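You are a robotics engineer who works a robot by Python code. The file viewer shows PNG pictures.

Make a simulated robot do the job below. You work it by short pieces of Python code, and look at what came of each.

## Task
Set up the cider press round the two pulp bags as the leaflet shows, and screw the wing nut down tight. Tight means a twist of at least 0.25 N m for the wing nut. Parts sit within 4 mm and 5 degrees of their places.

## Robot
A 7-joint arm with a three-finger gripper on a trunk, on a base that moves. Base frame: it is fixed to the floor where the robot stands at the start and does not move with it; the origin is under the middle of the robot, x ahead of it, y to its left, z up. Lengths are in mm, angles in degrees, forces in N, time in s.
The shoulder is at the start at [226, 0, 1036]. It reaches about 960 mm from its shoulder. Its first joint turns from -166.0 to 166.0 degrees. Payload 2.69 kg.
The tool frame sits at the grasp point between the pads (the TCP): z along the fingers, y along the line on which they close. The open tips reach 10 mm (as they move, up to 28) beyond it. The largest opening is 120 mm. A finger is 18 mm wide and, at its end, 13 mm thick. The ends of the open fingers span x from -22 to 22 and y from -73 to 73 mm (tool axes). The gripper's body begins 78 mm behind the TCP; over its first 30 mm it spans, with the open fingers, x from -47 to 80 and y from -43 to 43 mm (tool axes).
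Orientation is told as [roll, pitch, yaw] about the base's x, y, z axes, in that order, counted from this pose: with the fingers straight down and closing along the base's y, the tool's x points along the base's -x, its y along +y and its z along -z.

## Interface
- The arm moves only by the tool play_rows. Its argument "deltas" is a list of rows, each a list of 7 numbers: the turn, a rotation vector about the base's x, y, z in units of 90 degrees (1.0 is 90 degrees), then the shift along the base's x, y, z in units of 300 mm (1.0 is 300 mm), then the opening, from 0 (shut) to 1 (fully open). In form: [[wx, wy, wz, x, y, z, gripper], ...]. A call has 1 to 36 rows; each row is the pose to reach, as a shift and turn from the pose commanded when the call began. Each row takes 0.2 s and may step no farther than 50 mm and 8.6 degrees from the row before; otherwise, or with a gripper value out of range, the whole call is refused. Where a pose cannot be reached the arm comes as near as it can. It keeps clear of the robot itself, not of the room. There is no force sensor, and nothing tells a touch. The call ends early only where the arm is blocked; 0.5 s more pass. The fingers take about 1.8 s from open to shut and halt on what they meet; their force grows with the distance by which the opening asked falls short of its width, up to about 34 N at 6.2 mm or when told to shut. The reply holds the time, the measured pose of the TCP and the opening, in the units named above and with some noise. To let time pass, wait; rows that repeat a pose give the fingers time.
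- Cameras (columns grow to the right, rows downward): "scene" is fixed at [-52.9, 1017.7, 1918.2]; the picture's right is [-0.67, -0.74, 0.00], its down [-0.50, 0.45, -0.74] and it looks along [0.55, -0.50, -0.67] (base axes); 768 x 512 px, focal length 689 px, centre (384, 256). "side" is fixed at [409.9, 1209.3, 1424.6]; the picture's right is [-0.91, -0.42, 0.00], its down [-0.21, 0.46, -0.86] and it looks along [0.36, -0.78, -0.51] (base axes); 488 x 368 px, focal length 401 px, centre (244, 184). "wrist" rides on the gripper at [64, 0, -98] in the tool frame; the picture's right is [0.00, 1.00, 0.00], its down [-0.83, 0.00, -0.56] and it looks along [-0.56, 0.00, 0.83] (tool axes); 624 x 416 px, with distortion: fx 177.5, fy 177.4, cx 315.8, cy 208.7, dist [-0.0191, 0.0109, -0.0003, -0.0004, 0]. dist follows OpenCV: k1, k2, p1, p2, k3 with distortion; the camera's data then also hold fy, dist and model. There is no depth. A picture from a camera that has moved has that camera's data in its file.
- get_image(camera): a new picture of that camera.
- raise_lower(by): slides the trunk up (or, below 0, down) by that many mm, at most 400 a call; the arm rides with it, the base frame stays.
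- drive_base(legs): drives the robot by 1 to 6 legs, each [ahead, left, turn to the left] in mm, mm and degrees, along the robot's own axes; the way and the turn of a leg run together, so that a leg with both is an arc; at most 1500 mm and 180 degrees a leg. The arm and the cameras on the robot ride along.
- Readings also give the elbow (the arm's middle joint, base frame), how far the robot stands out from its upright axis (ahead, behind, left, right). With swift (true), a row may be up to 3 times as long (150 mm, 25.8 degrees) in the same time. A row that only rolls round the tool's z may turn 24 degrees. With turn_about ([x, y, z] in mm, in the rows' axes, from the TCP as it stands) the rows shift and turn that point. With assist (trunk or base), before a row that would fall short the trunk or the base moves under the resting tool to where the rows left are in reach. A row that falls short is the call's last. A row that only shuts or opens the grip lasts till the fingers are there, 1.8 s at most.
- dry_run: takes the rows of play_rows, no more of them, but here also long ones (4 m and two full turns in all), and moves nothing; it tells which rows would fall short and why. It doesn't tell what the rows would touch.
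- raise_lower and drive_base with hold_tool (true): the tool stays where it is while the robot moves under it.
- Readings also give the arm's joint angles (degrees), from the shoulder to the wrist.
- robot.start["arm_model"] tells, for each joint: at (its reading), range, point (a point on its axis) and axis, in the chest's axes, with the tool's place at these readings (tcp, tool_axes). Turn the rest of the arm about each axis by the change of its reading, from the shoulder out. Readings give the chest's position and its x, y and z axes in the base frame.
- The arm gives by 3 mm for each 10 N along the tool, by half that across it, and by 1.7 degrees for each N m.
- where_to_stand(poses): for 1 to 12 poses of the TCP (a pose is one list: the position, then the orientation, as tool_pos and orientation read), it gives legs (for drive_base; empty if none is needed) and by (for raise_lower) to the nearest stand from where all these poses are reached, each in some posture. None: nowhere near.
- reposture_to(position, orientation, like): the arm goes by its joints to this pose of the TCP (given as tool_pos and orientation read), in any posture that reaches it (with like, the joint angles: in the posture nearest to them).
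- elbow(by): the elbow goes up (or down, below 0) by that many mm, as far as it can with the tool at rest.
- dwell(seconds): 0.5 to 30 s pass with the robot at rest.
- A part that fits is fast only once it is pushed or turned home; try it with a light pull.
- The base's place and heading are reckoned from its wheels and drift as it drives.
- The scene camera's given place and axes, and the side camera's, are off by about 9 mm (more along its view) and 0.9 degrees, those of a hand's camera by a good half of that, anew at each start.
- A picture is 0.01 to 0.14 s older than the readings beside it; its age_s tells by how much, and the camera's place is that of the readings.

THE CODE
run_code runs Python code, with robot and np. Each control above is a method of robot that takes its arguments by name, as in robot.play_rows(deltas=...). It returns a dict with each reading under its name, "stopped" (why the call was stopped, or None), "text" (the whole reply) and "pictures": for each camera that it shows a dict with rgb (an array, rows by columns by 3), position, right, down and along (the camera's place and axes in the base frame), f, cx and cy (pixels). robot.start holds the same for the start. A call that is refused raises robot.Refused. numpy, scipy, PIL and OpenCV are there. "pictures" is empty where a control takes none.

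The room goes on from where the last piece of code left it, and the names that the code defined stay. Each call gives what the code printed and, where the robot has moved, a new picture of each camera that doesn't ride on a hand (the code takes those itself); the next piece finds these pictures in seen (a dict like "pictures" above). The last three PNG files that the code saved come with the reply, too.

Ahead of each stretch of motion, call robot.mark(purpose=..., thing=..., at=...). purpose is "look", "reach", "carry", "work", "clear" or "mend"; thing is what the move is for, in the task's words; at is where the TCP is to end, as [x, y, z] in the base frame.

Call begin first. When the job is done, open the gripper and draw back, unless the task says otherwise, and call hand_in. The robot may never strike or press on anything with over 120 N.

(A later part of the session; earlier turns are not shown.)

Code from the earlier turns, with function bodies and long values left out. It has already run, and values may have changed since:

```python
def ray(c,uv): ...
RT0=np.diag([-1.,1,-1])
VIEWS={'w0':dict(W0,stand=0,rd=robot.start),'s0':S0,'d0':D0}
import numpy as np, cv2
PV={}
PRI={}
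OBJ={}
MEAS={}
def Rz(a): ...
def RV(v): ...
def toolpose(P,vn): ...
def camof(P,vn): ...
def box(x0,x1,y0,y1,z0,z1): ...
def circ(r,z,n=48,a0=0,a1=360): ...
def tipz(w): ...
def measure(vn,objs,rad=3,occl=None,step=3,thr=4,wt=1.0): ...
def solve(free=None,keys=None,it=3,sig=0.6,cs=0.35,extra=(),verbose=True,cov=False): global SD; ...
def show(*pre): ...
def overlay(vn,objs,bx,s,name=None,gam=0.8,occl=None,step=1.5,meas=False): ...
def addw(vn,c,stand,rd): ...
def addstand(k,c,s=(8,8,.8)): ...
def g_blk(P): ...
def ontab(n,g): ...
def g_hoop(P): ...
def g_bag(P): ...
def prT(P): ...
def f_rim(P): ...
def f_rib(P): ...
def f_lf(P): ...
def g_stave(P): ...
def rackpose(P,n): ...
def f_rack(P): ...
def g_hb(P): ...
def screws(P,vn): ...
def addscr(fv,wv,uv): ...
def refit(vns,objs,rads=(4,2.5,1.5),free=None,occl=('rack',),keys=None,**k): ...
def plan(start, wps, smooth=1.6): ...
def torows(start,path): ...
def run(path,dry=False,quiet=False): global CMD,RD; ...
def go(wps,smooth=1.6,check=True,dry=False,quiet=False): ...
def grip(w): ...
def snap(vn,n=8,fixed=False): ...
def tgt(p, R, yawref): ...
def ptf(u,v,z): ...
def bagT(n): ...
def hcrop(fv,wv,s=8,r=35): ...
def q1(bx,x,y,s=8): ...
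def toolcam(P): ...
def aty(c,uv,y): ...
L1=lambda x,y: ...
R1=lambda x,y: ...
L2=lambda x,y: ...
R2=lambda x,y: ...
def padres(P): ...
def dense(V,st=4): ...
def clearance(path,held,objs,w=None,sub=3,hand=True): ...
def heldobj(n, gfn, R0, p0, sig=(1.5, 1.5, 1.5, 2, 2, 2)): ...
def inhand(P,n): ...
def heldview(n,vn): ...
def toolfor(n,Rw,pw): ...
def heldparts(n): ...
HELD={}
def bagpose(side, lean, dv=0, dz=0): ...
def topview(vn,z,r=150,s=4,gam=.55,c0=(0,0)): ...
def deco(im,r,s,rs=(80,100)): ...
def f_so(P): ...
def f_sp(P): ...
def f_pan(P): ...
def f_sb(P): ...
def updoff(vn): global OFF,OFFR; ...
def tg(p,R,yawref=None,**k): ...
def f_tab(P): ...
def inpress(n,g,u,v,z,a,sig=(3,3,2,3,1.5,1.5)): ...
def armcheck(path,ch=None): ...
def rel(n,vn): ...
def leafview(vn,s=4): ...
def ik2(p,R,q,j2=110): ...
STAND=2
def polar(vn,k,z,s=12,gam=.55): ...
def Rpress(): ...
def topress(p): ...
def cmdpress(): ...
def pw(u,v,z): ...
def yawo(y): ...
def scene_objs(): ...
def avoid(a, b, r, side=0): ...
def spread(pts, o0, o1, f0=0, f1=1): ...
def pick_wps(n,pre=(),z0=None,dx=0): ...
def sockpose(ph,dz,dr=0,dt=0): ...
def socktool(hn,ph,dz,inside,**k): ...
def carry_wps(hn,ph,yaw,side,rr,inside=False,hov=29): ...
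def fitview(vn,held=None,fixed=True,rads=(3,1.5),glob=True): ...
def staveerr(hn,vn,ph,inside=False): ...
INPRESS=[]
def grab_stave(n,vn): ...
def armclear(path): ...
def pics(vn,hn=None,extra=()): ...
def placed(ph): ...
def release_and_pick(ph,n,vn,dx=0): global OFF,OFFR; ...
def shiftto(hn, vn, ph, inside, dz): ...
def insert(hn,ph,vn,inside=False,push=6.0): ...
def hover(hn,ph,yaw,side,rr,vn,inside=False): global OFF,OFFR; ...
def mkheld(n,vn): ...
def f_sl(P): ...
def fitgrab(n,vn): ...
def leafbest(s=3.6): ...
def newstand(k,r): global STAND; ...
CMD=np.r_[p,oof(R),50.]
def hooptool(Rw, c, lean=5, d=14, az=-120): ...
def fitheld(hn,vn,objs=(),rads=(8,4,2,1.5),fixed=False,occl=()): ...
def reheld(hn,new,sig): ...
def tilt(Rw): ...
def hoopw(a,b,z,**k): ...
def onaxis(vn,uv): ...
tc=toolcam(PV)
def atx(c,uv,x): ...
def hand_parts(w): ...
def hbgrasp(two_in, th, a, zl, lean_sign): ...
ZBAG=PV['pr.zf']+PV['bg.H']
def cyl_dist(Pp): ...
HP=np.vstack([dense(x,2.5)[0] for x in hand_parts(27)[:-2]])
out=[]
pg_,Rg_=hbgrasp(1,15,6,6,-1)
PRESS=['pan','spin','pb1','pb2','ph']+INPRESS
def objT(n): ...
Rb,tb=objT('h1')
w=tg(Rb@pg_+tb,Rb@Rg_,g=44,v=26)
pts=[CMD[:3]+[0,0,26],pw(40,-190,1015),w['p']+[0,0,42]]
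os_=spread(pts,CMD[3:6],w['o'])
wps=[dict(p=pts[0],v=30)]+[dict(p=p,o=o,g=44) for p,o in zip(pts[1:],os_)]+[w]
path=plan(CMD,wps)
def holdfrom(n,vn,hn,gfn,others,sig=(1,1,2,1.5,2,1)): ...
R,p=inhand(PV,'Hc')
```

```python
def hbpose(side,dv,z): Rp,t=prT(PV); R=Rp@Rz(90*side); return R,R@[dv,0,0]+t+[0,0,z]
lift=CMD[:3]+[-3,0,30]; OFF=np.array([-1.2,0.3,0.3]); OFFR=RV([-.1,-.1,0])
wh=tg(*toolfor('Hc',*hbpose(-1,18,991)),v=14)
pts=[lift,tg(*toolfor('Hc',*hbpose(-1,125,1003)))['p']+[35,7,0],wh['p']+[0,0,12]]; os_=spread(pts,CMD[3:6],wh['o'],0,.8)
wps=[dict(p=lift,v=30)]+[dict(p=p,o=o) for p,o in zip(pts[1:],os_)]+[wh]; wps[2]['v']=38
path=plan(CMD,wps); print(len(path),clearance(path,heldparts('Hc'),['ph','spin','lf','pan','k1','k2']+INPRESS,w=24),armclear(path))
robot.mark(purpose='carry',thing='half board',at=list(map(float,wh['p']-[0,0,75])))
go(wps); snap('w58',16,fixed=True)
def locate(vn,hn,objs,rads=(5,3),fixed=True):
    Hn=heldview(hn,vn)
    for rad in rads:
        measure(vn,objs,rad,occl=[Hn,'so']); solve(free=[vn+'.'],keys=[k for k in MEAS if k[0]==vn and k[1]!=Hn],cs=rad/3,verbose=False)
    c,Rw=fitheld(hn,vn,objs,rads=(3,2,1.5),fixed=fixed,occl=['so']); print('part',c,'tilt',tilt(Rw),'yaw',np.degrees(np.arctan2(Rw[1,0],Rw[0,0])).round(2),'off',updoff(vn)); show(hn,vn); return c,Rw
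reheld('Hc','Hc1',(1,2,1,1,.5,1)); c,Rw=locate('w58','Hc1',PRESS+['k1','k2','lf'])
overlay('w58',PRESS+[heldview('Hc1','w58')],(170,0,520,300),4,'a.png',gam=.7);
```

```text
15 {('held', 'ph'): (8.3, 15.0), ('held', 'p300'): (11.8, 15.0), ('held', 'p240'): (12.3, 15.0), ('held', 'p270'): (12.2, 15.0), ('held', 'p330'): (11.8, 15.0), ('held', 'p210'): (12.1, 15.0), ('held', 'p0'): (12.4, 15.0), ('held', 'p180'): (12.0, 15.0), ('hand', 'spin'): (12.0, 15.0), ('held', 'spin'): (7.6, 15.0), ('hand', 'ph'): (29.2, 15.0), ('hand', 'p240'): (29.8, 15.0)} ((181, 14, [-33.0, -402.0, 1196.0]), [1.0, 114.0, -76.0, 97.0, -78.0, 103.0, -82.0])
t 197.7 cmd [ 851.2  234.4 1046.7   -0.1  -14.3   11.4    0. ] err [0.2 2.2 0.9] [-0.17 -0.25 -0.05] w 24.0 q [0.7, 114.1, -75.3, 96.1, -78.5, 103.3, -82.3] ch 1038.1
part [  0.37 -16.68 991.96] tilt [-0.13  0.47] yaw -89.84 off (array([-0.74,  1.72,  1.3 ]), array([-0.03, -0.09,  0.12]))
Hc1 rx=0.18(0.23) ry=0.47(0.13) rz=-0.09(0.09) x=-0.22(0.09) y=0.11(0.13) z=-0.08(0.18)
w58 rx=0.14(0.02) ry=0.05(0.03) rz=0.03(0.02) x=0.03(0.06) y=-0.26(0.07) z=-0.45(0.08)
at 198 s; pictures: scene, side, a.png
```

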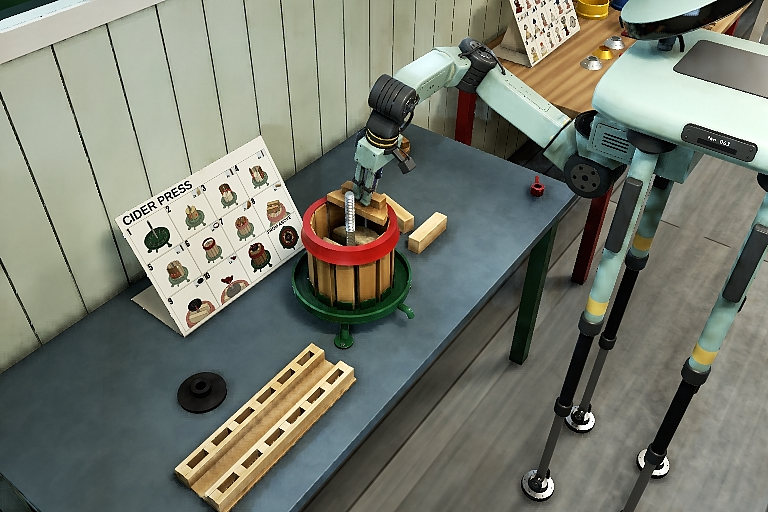

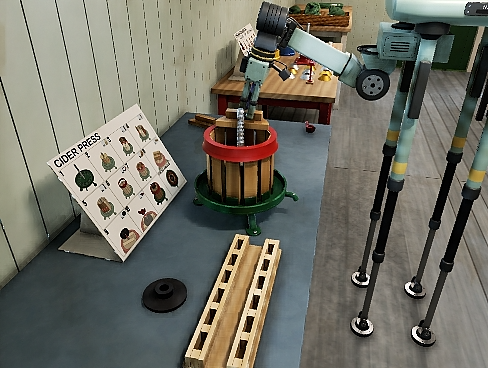

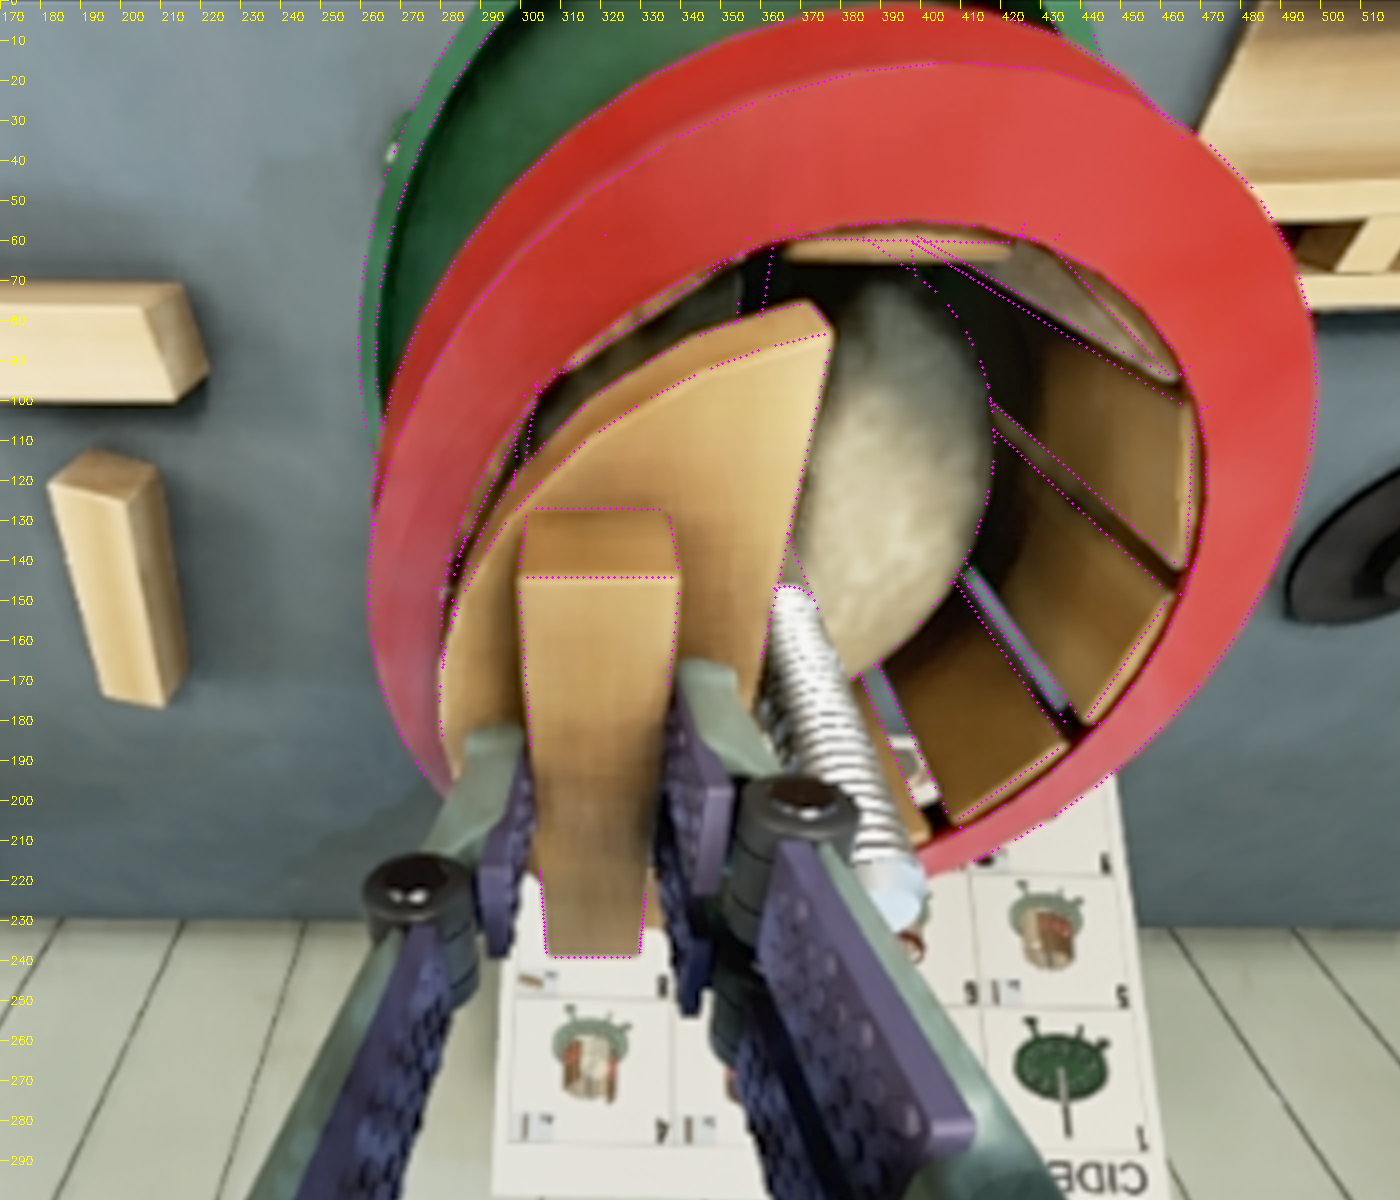

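```python
def lower(c,target,z1,zend,v=12):
    d=Rz(-PV['st%d.a'%STAND])@Rpress()@np.array([target[0]-c[0],target[1]-c[1],0])
    return [dict(p=CMD[:3]+d+[0,0,z1-c[2]],n=1.5),dict(p=CMD[:3]+d+[0,0,zend+10-c[2]],v=v*1.5),dict(p=CMD[:3]+d+[0,0,zend-c[2]],v=8)]
wps=lower(c,(0,-13.2),986,915.0); print(clearance(plan(CMD,wps,1),heldparts('Hc1'),['ph','spin']+INPRESS,w=24))
go(wps,smooth=1); snap('w59',16,fixed=True); reheld('Hc1','Hc2',(1,2,1,1,.5,1)); c,Rw=locate('w59','Hc2',PRESS+['k1','k2','lf'],fixed=False)
overlay('w59',PRESS+[heldview('Hc2','w59')],(170,0,560,320),3.6,'a.png',gam=.7);
```

```text
{('hand', 'spin'): (1.8, 7.7), ('held', 'ph'): (4.0, 2.0), ('held', 'spin'): (3.1, 4.3), ('held', 'p330'): (3.7, 2.3), ('held', 'p0'): (4.1, 3.7), ('held', 'p300'): (2.7, 2.3), ('held', 'p270'): (3.0, 2.7), ('held', 'p240'): (3.4, 6.7), ('held', 'p210'): (3.8, 8.0), ('held', 'p180'): (4.5, 2.3), ('hand', 'ph'): (3.7, 7.7), ('held', 'p150'): (27.6, 3.0), ('held', 'p30'): (27.6, 8.0), ('hand', 'p240'): (5.9, 7.7), ('hand', 'p300'): (17.3, 8.0), ('hand', 'p270'): (7.4, 8.0), ('hand', 'p210'): (23.9, 7.0)}
t 199.6 cmd [850.1 237.7 969.7  -0.1 -14.3  11.4   0. ] err [1.3 0.6 2.6] [ 0.22  0.23 -0.32] w 24.0 q [1.5, 109.0, -80.7, 102.3, -83.3, 97.4, -78.2] ch 1038.2
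part [  2.4  -13.28 919.82] tilt [ 0.54 -1.48] yaw -90.1 off (array([0.14, 1.21, 3.73]), array([ 0.21,  0.53, -0.15]))
Hc2 rx=-0.30(0.33) ry=-2.51(0.28) rz=0.07(0.14) x=0.01(0.14) y=0.00(0.15) z=-1.63(0.42)
w59 rx=0.06(0.01) ry=0.21(0.02) rz=0.00(0.02) x=-0.07(0.02) y=0.60(0.03) z=-0.05(0.04)
at 200 s; pictures: scene, side, a.png
```

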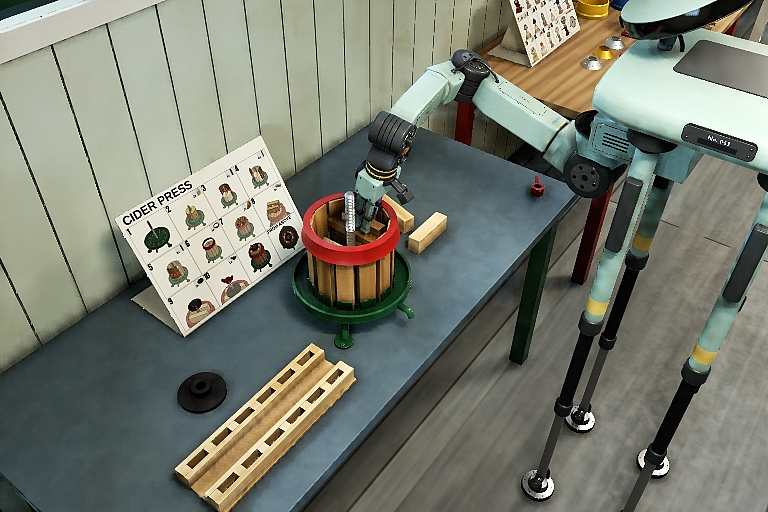

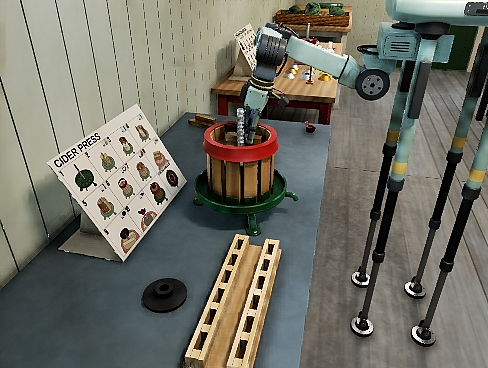

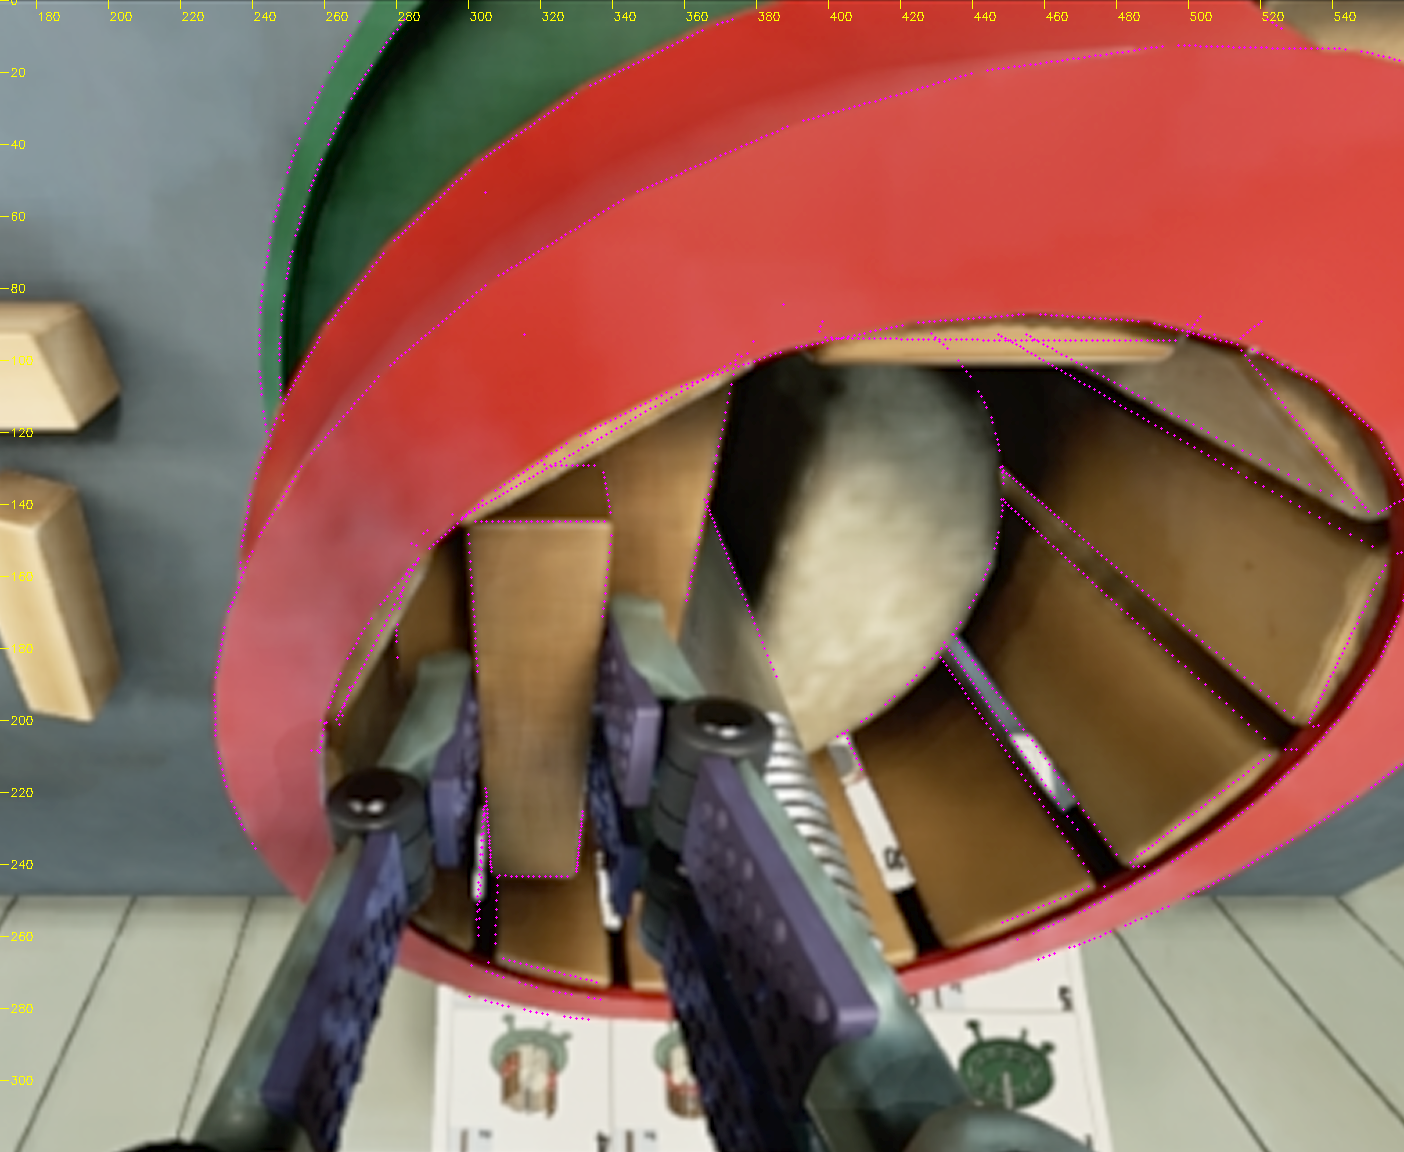

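```python
import dis,io
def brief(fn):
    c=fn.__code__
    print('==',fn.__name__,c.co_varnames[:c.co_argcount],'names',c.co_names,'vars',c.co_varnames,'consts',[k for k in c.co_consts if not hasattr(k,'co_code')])
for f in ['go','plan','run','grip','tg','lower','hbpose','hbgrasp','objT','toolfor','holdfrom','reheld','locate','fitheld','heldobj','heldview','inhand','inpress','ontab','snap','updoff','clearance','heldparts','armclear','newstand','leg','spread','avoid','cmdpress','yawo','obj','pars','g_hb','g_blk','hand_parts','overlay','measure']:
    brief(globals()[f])
from PIL import Image
for c in ['scene','side','wrist']:
    r=robot.get_image(camera=c)
    Image.fromarray(r['pictures'][c]['rgb']).resize((r['pictures'][c]['rgb'].shape[1]*2,r['pictures'][c]['rgb'].shape[0]*2),Image.LANCZOS).save(f'now_{c}.png')
```

```text
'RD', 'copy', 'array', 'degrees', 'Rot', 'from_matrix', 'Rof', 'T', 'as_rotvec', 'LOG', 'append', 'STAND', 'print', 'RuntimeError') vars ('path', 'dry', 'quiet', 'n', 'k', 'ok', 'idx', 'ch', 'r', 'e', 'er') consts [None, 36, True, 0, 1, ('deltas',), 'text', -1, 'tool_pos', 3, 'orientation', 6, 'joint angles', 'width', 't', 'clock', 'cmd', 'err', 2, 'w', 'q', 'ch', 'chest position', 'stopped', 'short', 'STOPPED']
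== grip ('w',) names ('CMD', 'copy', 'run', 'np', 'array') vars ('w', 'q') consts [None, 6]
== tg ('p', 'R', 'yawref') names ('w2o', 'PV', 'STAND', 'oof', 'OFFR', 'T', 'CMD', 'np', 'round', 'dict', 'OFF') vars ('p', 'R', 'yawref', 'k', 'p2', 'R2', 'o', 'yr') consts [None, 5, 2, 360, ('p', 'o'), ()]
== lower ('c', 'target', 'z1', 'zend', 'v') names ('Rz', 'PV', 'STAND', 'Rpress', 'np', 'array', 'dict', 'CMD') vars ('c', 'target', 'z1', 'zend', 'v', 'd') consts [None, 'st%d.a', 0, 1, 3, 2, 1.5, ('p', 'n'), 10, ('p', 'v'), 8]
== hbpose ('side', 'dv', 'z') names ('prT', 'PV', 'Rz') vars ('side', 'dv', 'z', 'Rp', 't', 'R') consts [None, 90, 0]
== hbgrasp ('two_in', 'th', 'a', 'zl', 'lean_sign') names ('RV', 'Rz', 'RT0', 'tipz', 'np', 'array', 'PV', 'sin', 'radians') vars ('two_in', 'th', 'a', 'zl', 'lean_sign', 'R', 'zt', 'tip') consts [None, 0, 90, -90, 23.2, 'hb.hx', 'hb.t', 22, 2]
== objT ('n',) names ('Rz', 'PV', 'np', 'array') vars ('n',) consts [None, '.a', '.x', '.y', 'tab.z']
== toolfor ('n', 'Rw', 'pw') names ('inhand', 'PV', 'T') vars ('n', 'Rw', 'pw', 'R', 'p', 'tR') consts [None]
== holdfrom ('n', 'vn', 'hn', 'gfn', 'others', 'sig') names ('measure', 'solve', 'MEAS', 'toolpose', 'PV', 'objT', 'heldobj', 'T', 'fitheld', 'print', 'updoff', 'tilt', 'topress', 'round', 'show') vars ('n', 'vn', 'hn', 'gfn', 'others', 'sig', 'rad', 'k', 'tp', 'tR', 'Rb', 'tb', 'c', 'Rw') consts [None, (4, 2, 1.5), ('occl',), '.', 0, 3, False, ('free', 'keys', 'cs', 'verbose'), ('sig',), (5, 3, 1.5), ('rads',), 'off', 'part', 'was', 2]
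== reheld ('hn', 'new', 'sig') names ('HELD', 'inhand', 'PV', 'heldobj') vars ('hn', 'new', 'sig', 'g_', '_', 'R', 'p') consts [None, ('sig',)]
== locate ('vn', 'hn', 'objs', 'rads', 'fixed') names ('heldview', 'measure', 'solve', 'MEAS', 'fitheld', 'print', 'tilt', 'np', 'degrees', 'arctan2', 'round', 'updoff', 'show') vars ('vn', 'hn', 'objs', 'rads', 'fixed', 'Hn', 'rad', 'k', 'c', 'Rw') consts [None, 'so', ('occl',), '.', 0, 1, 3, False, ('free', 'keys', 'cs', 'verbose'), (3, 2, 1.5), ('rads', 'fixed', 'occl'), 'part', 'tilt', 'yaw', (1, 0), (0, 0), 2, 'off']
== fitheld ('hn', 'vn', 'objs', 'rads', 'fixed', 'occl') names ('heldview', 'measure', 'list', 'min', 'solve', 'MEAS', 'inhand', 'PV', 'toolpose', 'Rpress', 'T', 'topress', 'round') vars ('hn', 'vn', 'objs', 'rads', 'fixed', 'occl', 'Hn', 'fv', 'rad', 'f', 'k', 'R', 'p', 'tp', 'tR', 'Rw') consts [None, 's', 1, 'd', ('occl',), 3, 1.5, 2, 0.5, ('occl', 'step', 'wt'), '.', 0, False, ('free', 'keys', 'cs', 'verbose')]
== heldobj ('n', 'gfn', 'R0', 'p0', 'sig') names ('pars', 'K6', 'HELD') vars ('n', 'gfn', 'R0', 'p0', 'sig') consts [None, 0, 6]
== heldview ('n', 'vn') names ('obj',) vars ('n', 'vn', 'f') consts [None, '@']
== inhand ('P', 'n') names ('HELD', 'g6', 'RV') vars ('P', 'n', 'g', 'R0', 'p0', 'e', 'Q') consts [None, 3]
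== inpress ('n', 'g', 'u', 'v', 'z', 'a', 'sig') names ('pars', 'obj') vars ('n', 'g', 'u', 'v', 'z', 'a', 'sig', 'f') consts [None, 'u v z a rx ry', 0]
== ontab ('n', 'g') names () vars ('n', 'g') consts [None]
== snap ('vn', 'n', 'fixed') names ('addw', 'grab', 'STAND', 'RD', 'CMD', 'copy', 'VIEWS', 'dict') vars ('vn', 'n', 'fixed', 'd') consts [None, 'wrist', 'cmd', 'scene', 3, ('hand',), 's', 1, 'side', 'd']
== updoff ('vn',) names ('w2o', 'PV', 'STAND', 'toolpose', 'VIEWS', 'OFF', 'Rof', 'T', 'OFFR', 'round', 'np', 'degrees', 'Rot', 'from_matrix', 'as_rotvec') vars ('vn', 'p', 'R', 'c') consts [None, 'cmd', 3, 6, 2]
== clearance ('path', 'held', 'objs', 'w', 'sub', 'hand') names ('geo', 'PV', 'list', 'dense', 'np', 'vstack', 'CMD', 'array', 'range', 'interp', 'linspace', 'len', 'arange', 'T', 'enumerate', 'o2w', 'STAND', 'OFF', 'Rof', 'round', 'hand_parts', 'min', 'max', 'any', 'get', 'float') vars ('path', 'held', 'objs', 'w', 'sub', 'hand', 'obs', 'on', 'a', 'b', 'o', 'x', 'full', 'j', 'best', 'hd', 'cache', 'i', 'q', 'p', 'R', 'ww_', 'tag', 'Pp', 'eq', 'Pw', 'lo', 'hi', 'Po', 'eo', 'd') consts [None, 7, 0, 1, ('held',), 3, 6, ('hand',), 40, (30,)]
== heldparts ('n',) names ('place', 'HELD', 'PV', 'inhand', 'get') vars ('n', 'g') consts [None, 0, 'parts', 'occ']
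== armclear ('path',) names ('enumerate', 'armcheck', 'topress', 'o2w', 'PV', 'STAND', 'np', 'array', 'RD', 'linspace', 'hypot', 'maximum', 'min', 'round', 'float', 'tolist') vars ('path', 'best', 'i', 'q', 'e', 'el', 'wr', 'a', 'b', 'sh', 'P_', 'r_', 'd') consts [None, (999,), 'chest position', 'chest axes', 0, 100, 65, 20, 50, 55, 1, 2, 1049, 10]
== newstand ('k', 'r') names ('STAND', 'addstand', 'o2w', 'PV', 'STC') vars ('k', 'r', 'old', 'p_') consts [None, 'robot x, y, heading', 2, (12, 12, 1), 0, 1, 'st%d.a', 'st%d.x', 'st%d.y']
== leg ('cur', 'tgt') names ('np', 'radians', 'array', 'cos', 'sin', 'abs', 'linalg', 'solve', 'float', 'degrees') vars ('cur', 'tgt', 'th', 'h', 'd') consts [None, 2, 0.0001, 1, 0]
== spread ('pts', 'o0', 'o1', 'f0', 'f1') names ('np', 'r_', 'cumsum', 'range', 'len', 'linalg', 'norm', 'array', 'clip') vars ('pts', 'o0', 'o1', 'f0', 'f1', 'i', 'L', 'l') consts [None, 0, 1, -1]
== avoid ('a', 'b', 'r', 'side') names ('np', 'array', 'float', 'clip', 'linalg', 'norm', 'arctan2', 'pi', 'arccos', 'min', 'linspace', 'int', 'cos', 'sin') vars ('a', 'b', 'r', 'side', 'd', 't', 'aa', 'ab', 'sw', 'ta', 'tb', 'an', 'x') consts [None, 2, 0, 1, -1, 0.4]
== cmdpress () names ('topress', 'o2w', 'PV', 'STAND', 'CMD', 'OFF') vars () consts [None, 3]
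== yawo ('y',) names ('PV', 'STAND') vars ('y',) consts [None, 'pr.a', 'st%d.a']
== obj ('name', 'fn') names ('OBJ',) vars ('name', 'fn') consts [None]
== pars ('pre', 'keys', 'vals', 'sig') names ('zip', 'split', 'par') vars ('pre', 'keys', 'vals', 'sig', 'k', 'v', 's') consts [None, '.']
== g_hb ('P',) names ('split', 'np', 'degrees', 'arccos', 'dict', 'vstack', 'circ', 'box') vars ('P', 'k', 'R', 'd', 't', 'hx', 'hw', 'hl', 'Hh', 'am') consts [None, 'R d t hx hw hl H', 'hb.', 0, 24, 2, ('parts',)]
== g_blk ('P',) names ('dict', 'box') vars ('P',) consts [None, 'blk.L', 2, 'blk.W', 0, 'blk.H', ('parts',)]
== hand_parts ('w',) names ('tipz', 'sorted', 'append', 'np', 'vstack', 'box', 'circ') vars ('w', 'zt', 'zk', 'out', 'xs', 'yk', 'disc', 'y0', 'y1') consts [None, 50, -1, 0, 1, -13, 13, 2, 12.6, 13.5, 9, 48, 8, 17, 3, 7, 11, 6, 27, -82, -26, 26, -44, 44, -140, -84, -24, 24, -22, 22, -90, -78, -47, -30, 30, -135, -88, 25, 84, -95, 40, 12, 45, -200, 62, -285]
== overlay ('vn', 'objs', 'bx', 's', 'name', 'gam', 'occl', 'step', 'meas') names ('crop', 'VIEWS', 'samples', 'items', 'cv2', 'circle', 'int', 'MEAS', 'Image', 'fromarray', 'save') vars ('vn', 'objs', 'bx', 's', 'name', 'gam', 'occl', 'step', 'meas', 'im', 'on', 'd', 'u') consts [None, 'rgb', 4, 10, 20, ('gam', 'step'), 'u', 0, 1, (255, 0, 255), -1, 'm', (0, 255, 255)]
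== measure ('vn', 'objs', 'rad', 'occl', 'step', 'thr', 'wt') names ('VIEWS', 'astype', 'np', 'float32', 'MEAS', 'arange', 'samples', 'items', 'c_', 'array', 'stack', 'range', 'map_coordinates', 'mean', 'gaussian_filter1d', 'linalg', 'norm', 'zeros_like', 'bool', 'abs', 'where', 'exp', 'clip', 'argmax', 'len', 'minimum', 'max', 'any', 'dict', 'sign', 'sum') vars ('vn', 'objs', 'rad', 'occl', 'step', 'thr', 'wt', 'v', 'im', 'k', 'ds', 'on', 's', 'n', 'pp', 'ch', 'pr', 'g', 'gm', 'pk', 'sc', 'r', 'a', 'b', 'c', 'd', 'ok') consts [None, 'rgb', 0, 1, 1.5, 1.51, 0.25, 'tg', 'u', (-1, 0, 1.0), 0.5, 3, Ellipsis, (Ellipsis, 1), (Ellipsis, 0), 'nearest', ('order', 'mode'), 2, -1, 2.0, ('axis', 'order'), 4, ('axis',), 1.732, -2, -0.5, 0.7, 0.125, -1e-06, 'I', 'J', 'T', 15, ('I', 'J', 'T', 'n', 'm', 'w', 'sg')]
at 200 s; pictures: now_scene.png, now_side.png, now_wrist.png
```

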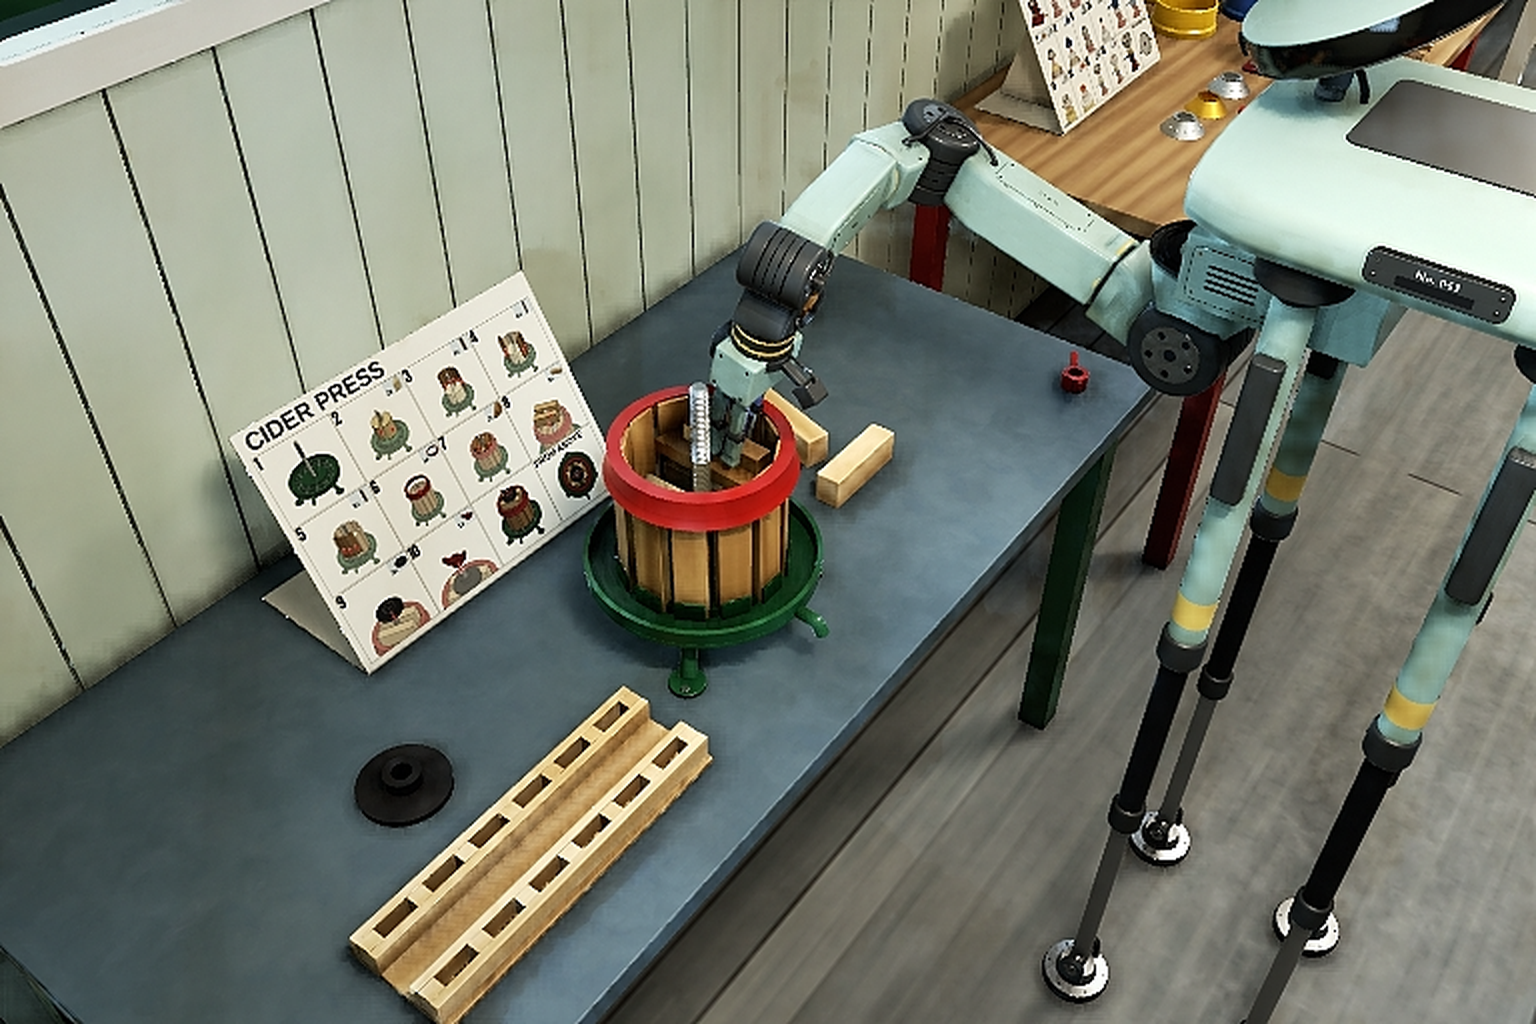

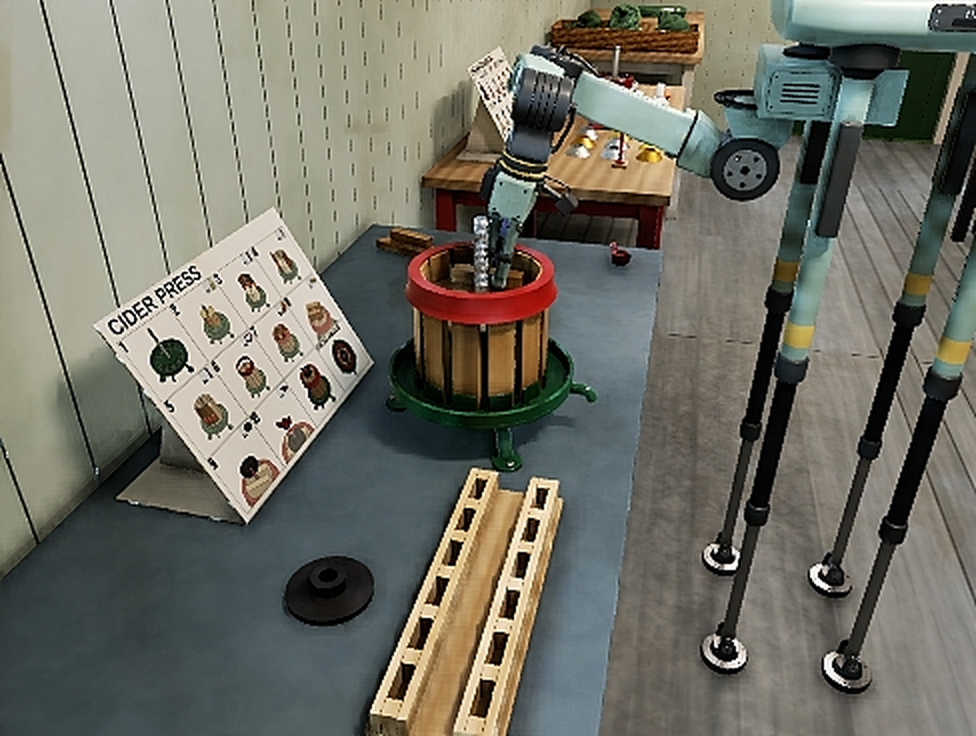

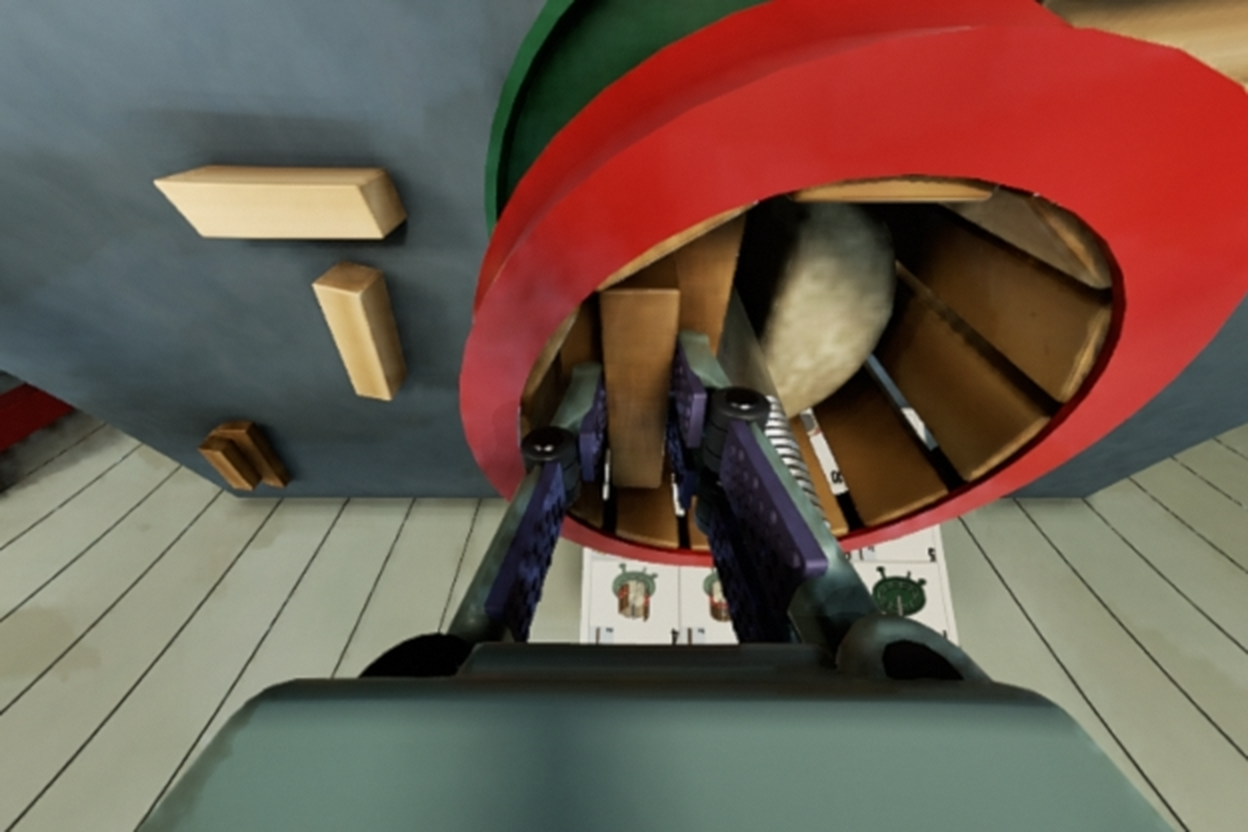

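```python
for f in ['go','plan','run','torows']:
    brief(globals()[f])
print(PRESS, INPRESS if len(str(INPRESS))<400 else list(INPRESS))
print(list(OBJ.keys())[-40:])
print(list(HELD.keys()))
show('hb.','h1.','h2.','k1.','k2.','blk.','pr.','Hc','st3.','bag.','pb')
print({k:round(v,2) for k,v in PV.items() if k.startswith('pr.')})
print([k for k in VIEWS])
```

```text
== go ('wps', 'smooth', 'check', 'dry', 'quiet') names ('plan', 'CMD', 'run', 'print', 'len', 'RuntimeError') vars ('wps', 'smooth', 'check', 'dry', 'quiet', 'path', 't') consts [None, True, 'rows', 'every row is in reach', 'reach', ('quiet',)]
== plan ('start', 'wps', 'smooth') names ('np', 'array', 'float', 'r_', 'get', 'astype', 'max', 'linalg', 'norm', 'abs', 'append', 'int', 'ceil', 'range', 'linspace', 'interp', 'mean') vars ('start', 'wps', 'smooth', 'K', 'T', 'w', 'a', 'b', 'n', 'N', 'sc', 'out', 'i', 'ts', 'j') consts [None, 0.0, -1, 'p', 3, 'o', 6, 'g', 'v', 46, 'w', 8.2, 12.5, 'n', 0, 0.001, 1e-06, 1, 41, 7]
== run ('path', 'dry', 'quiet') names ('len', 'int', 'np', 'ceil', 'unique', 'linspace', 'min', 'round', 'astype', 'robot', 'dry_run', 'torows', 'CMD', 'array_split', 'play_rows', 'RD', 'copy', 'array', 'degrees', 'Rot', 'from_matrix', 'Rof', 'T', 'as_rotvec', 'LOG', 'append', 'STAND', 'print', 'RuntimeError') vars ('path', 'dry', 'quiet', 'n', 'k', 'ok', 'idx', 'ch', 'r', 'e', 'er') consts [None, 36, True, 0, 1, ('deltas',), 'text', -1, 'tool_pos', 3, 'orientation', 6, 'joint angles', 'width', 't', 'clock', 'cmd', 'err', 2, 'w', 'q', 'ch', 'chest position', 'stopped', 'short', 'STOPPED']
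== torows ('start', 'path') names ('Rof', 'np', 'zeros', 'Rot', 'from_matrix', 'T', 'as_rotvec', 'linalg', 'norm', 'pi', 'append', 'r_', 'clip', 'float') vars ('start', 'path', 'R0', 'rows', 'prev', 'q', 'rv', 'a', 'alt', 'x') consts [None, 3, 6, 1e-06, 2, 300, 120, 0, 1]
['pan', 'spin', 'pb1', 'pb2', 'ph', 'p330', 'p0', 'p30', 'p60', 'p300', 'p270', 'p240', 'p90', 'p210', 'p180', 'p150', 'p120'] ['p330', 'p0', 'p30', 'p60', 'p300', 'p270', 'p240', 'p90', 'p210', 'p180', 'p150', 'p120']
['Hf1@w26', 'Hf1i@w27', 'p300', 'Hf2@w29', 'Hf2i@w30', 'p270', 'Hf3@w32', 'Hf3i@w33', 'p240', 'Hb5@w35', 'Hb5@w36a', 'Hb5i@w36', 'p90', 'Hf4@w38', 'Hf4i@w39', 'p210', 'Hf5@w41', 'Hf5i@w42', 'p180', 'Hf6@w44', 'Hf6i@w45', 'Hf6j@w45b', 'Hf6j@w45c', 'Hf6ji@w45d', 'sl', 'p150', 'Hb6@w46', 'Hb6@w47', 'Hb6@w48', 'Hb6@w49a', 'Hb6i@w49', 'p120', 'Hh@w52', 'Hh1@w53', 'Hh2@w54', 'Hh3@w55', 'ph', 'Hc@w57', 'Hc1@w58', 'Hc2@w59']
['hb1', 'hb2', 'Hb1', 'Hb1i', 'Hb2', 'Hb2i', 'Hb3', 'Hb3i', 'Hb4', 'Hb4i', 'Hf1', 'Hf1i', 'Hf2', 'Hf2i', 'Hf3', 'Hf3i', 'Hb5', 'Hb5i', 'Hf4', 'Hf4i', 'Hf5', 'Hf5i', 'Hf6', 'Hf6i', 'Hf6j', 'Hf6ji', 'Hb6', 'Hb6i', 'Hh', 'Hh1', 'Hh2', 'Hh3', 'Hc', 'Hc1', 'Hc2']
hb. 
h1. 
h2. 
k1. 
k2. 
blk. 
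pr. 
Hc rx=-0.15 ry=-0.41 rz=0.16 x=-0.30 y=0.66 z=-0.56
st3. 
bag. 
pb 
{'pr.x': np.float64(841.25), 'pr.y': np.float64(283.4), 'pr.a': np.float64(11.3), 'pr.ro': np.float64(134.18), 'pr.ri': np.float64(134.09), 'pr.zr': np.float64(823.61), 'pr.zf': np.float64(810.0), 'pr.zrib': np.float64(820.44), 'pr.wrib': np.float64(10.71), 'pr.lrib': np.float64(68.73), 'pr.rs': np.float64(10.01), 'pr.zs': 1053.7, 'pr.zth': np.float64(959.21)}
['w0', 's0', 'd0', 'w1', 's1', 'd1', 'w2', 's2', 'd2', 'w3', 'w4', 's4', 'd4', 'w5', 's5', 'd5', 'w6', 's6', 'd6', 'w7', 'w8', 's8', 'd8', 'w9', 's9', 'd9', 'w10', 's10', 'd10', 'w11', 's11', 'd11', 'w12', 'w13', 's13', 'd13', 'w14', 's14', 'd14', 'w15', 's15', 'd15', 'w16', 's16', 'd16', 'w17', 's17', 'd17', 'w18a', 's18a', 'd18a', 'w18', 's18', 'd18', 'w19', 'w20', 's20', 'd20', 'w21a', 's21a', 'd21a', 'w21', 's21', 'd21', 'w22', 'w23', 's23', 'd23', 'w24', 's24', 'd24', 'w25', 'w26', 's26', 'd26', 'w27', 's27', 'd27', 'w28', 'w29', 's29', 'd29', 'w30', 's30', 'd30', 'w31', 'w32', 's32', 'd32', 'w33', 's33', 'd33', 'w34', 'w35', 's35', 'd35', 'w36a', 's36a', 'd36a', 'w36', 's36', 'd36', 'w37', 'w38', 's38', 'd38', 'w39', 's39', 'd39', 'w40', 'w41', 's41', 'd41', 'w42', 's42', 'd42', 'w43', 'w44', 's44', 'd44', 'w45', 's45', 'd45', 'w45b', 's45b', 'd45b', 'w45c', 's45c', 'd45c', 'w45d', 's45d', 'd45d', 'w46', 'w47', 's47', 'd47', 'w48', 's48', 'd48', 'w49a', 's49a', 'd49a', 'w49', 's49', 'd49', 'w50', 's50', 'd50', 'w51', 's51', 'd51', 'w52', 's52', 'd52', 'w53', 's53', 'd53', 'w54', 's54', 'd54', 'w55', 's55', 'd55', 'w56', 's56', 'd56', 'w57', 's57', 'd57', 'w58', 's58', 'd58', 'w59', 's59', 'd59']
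at 200 s; pictures: none, as the robot has not moved
```

```python
show('hb','h1','h2','k1','k2','blk','Hc1','Hc2','st3','pb1','pb2')
print([k for k in PV if k.startswith('bag') or k.startswith('bg')])
overlay('w59',['Hc2@w59','ph','spin'],(220,60,580,320),4,name='o1.png')
tp,tR=toolpose(PV,'w59'); print(topress(tp), Rpress().T@tR)
print('cmdpress',cmdpress())
# leaflet views
```

```text
hb R=76.73 d=11.44 t=16.64 hx=32.26 hw=23.16 hl=102.54 H=38.84
h1 x=1170.46 y=95.37 a=-68.23
h2 x=1272.35 y=-224.10 a=-98.94
k1 x=1002.54 y=1.62 a=-4.49
k2 x=884.08 y=-9.15 a=101.30
blk L=129.17 W=33.47 H=42.38
Hc1 rx=0.18 ry=0.47 rz=-0.09 x=-0.22 y=0.11 z=-0.08
Hc2 rx=-0.30(0.33) ry=-2.51(0.28) rz=0.07(0.14) x=0.01(0.14) y=0.00(0.15) z=-1.63(0.42)
st3 x=-9.94 y=-3.47 a=0.10
pb1 u=-0.76 v=-13.78 z=0.00 a=-90.21 rx=-0.19 ry=0.09
pb2 u=-0.80 v=11.34 z=-0.20 a=89.81 rx=-0.12 ry=0.29
['bg.R', 'bg.T', 'bg.H', 'bg.e', 'bag1.x', 'bag1.y', 'bag1.a', 'bag2.x', 'bag2.y', 'bag2.a']
[-10.93 -45.86 973.43] [[-0.97 -0.    0.24]
 [ 0.    1.    0.  ]
 [-0.24  0.   -0.97]]
cmdpress [-10.93 -45.86 973.43]
at 200 s; pictures: o1.png
```

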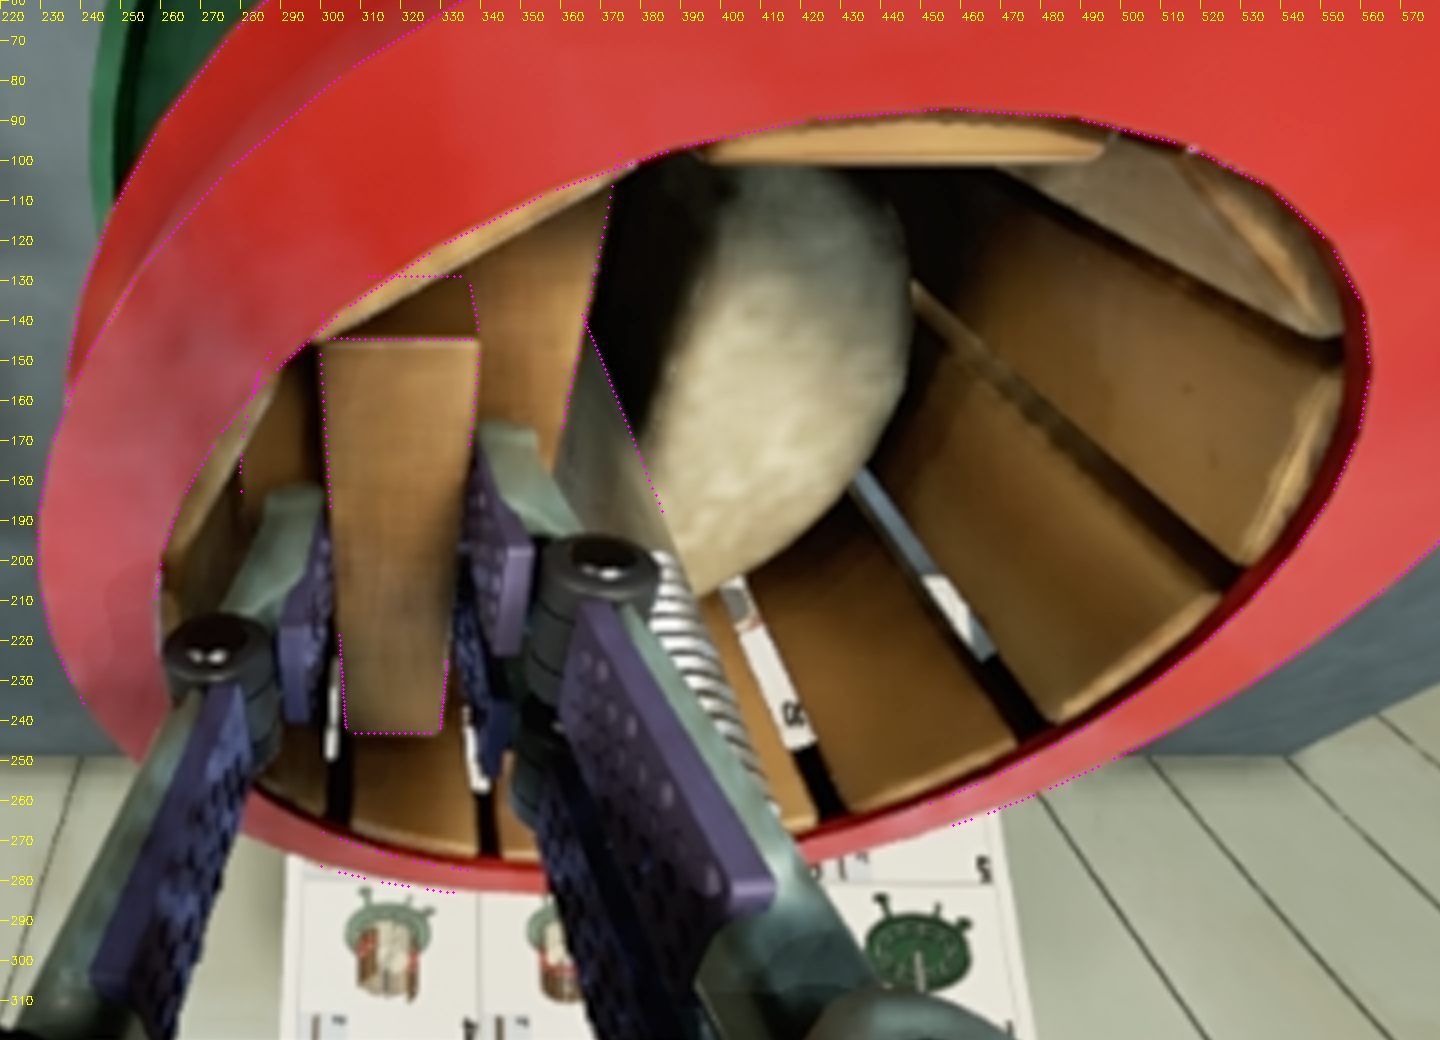

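```python
def dpress(du,dv,dz):
    return Rz(-PV['st%d.a'%STAND])@Rpress()@np.array([du,dv,dz],float)
print(dpress(1,0,0))
p0=CMD[:3].copy()
pe=p0+dpress(-3.2,0.7,2.2)
robot.mark(purpose='carry',thing='first half board',at=[float(x) for x in pe])
go([dict(p=p0+dpress(-1.2,0.3,4.0),n=1),dict(p=p0+dpress(-3.2,0.7,4.0),n=1),dict(p=pe,n=1)],smooth=0.5)
snap('w60',fixed=True)
reheld('Hc2','Hc3',(1,1,2,1,2,1))
locate('w60','Hc3',['ph','spin'])
overlay('w60',['Hc3@w60','ph','spin'],(220,60,580,320),4,name='o1.png')
```

```text
[0.98 0.19 0.  ]
t 200.4 cmd [846.9 237.8 971.9  -0.1 -14.3  11.4   0. ] err [ 0.2 -0.7  1.1] [-0.12 -0.04 -0.22] w 24.0 q [1.3, 109.2, -80.8, 102.7, -83.2, 97.6, -77.8] ch 1038.1
part [ -0.8  -13.86 920.22] tilt [-0.05 -1.84] yaw -90.0 off (array([0.06, 0.34, 2.01]), array([-0.05, -0.09, -0.05]))
Hc3 rx=0.22(0.35) ry=0.19(0.23) rz=-0.05(0.13) x=-0.01(0.14) y=0.10(0.15) z=-0.17(0.32)
w60 rx=0.05(0.03) ry=-0.14(0.03) rz=-0.00(0.10) x=0.27(0.08) y=0.63(0.04) z=-0.33(0.07)
at 200 s; pictures: scene, side, o1.png
```

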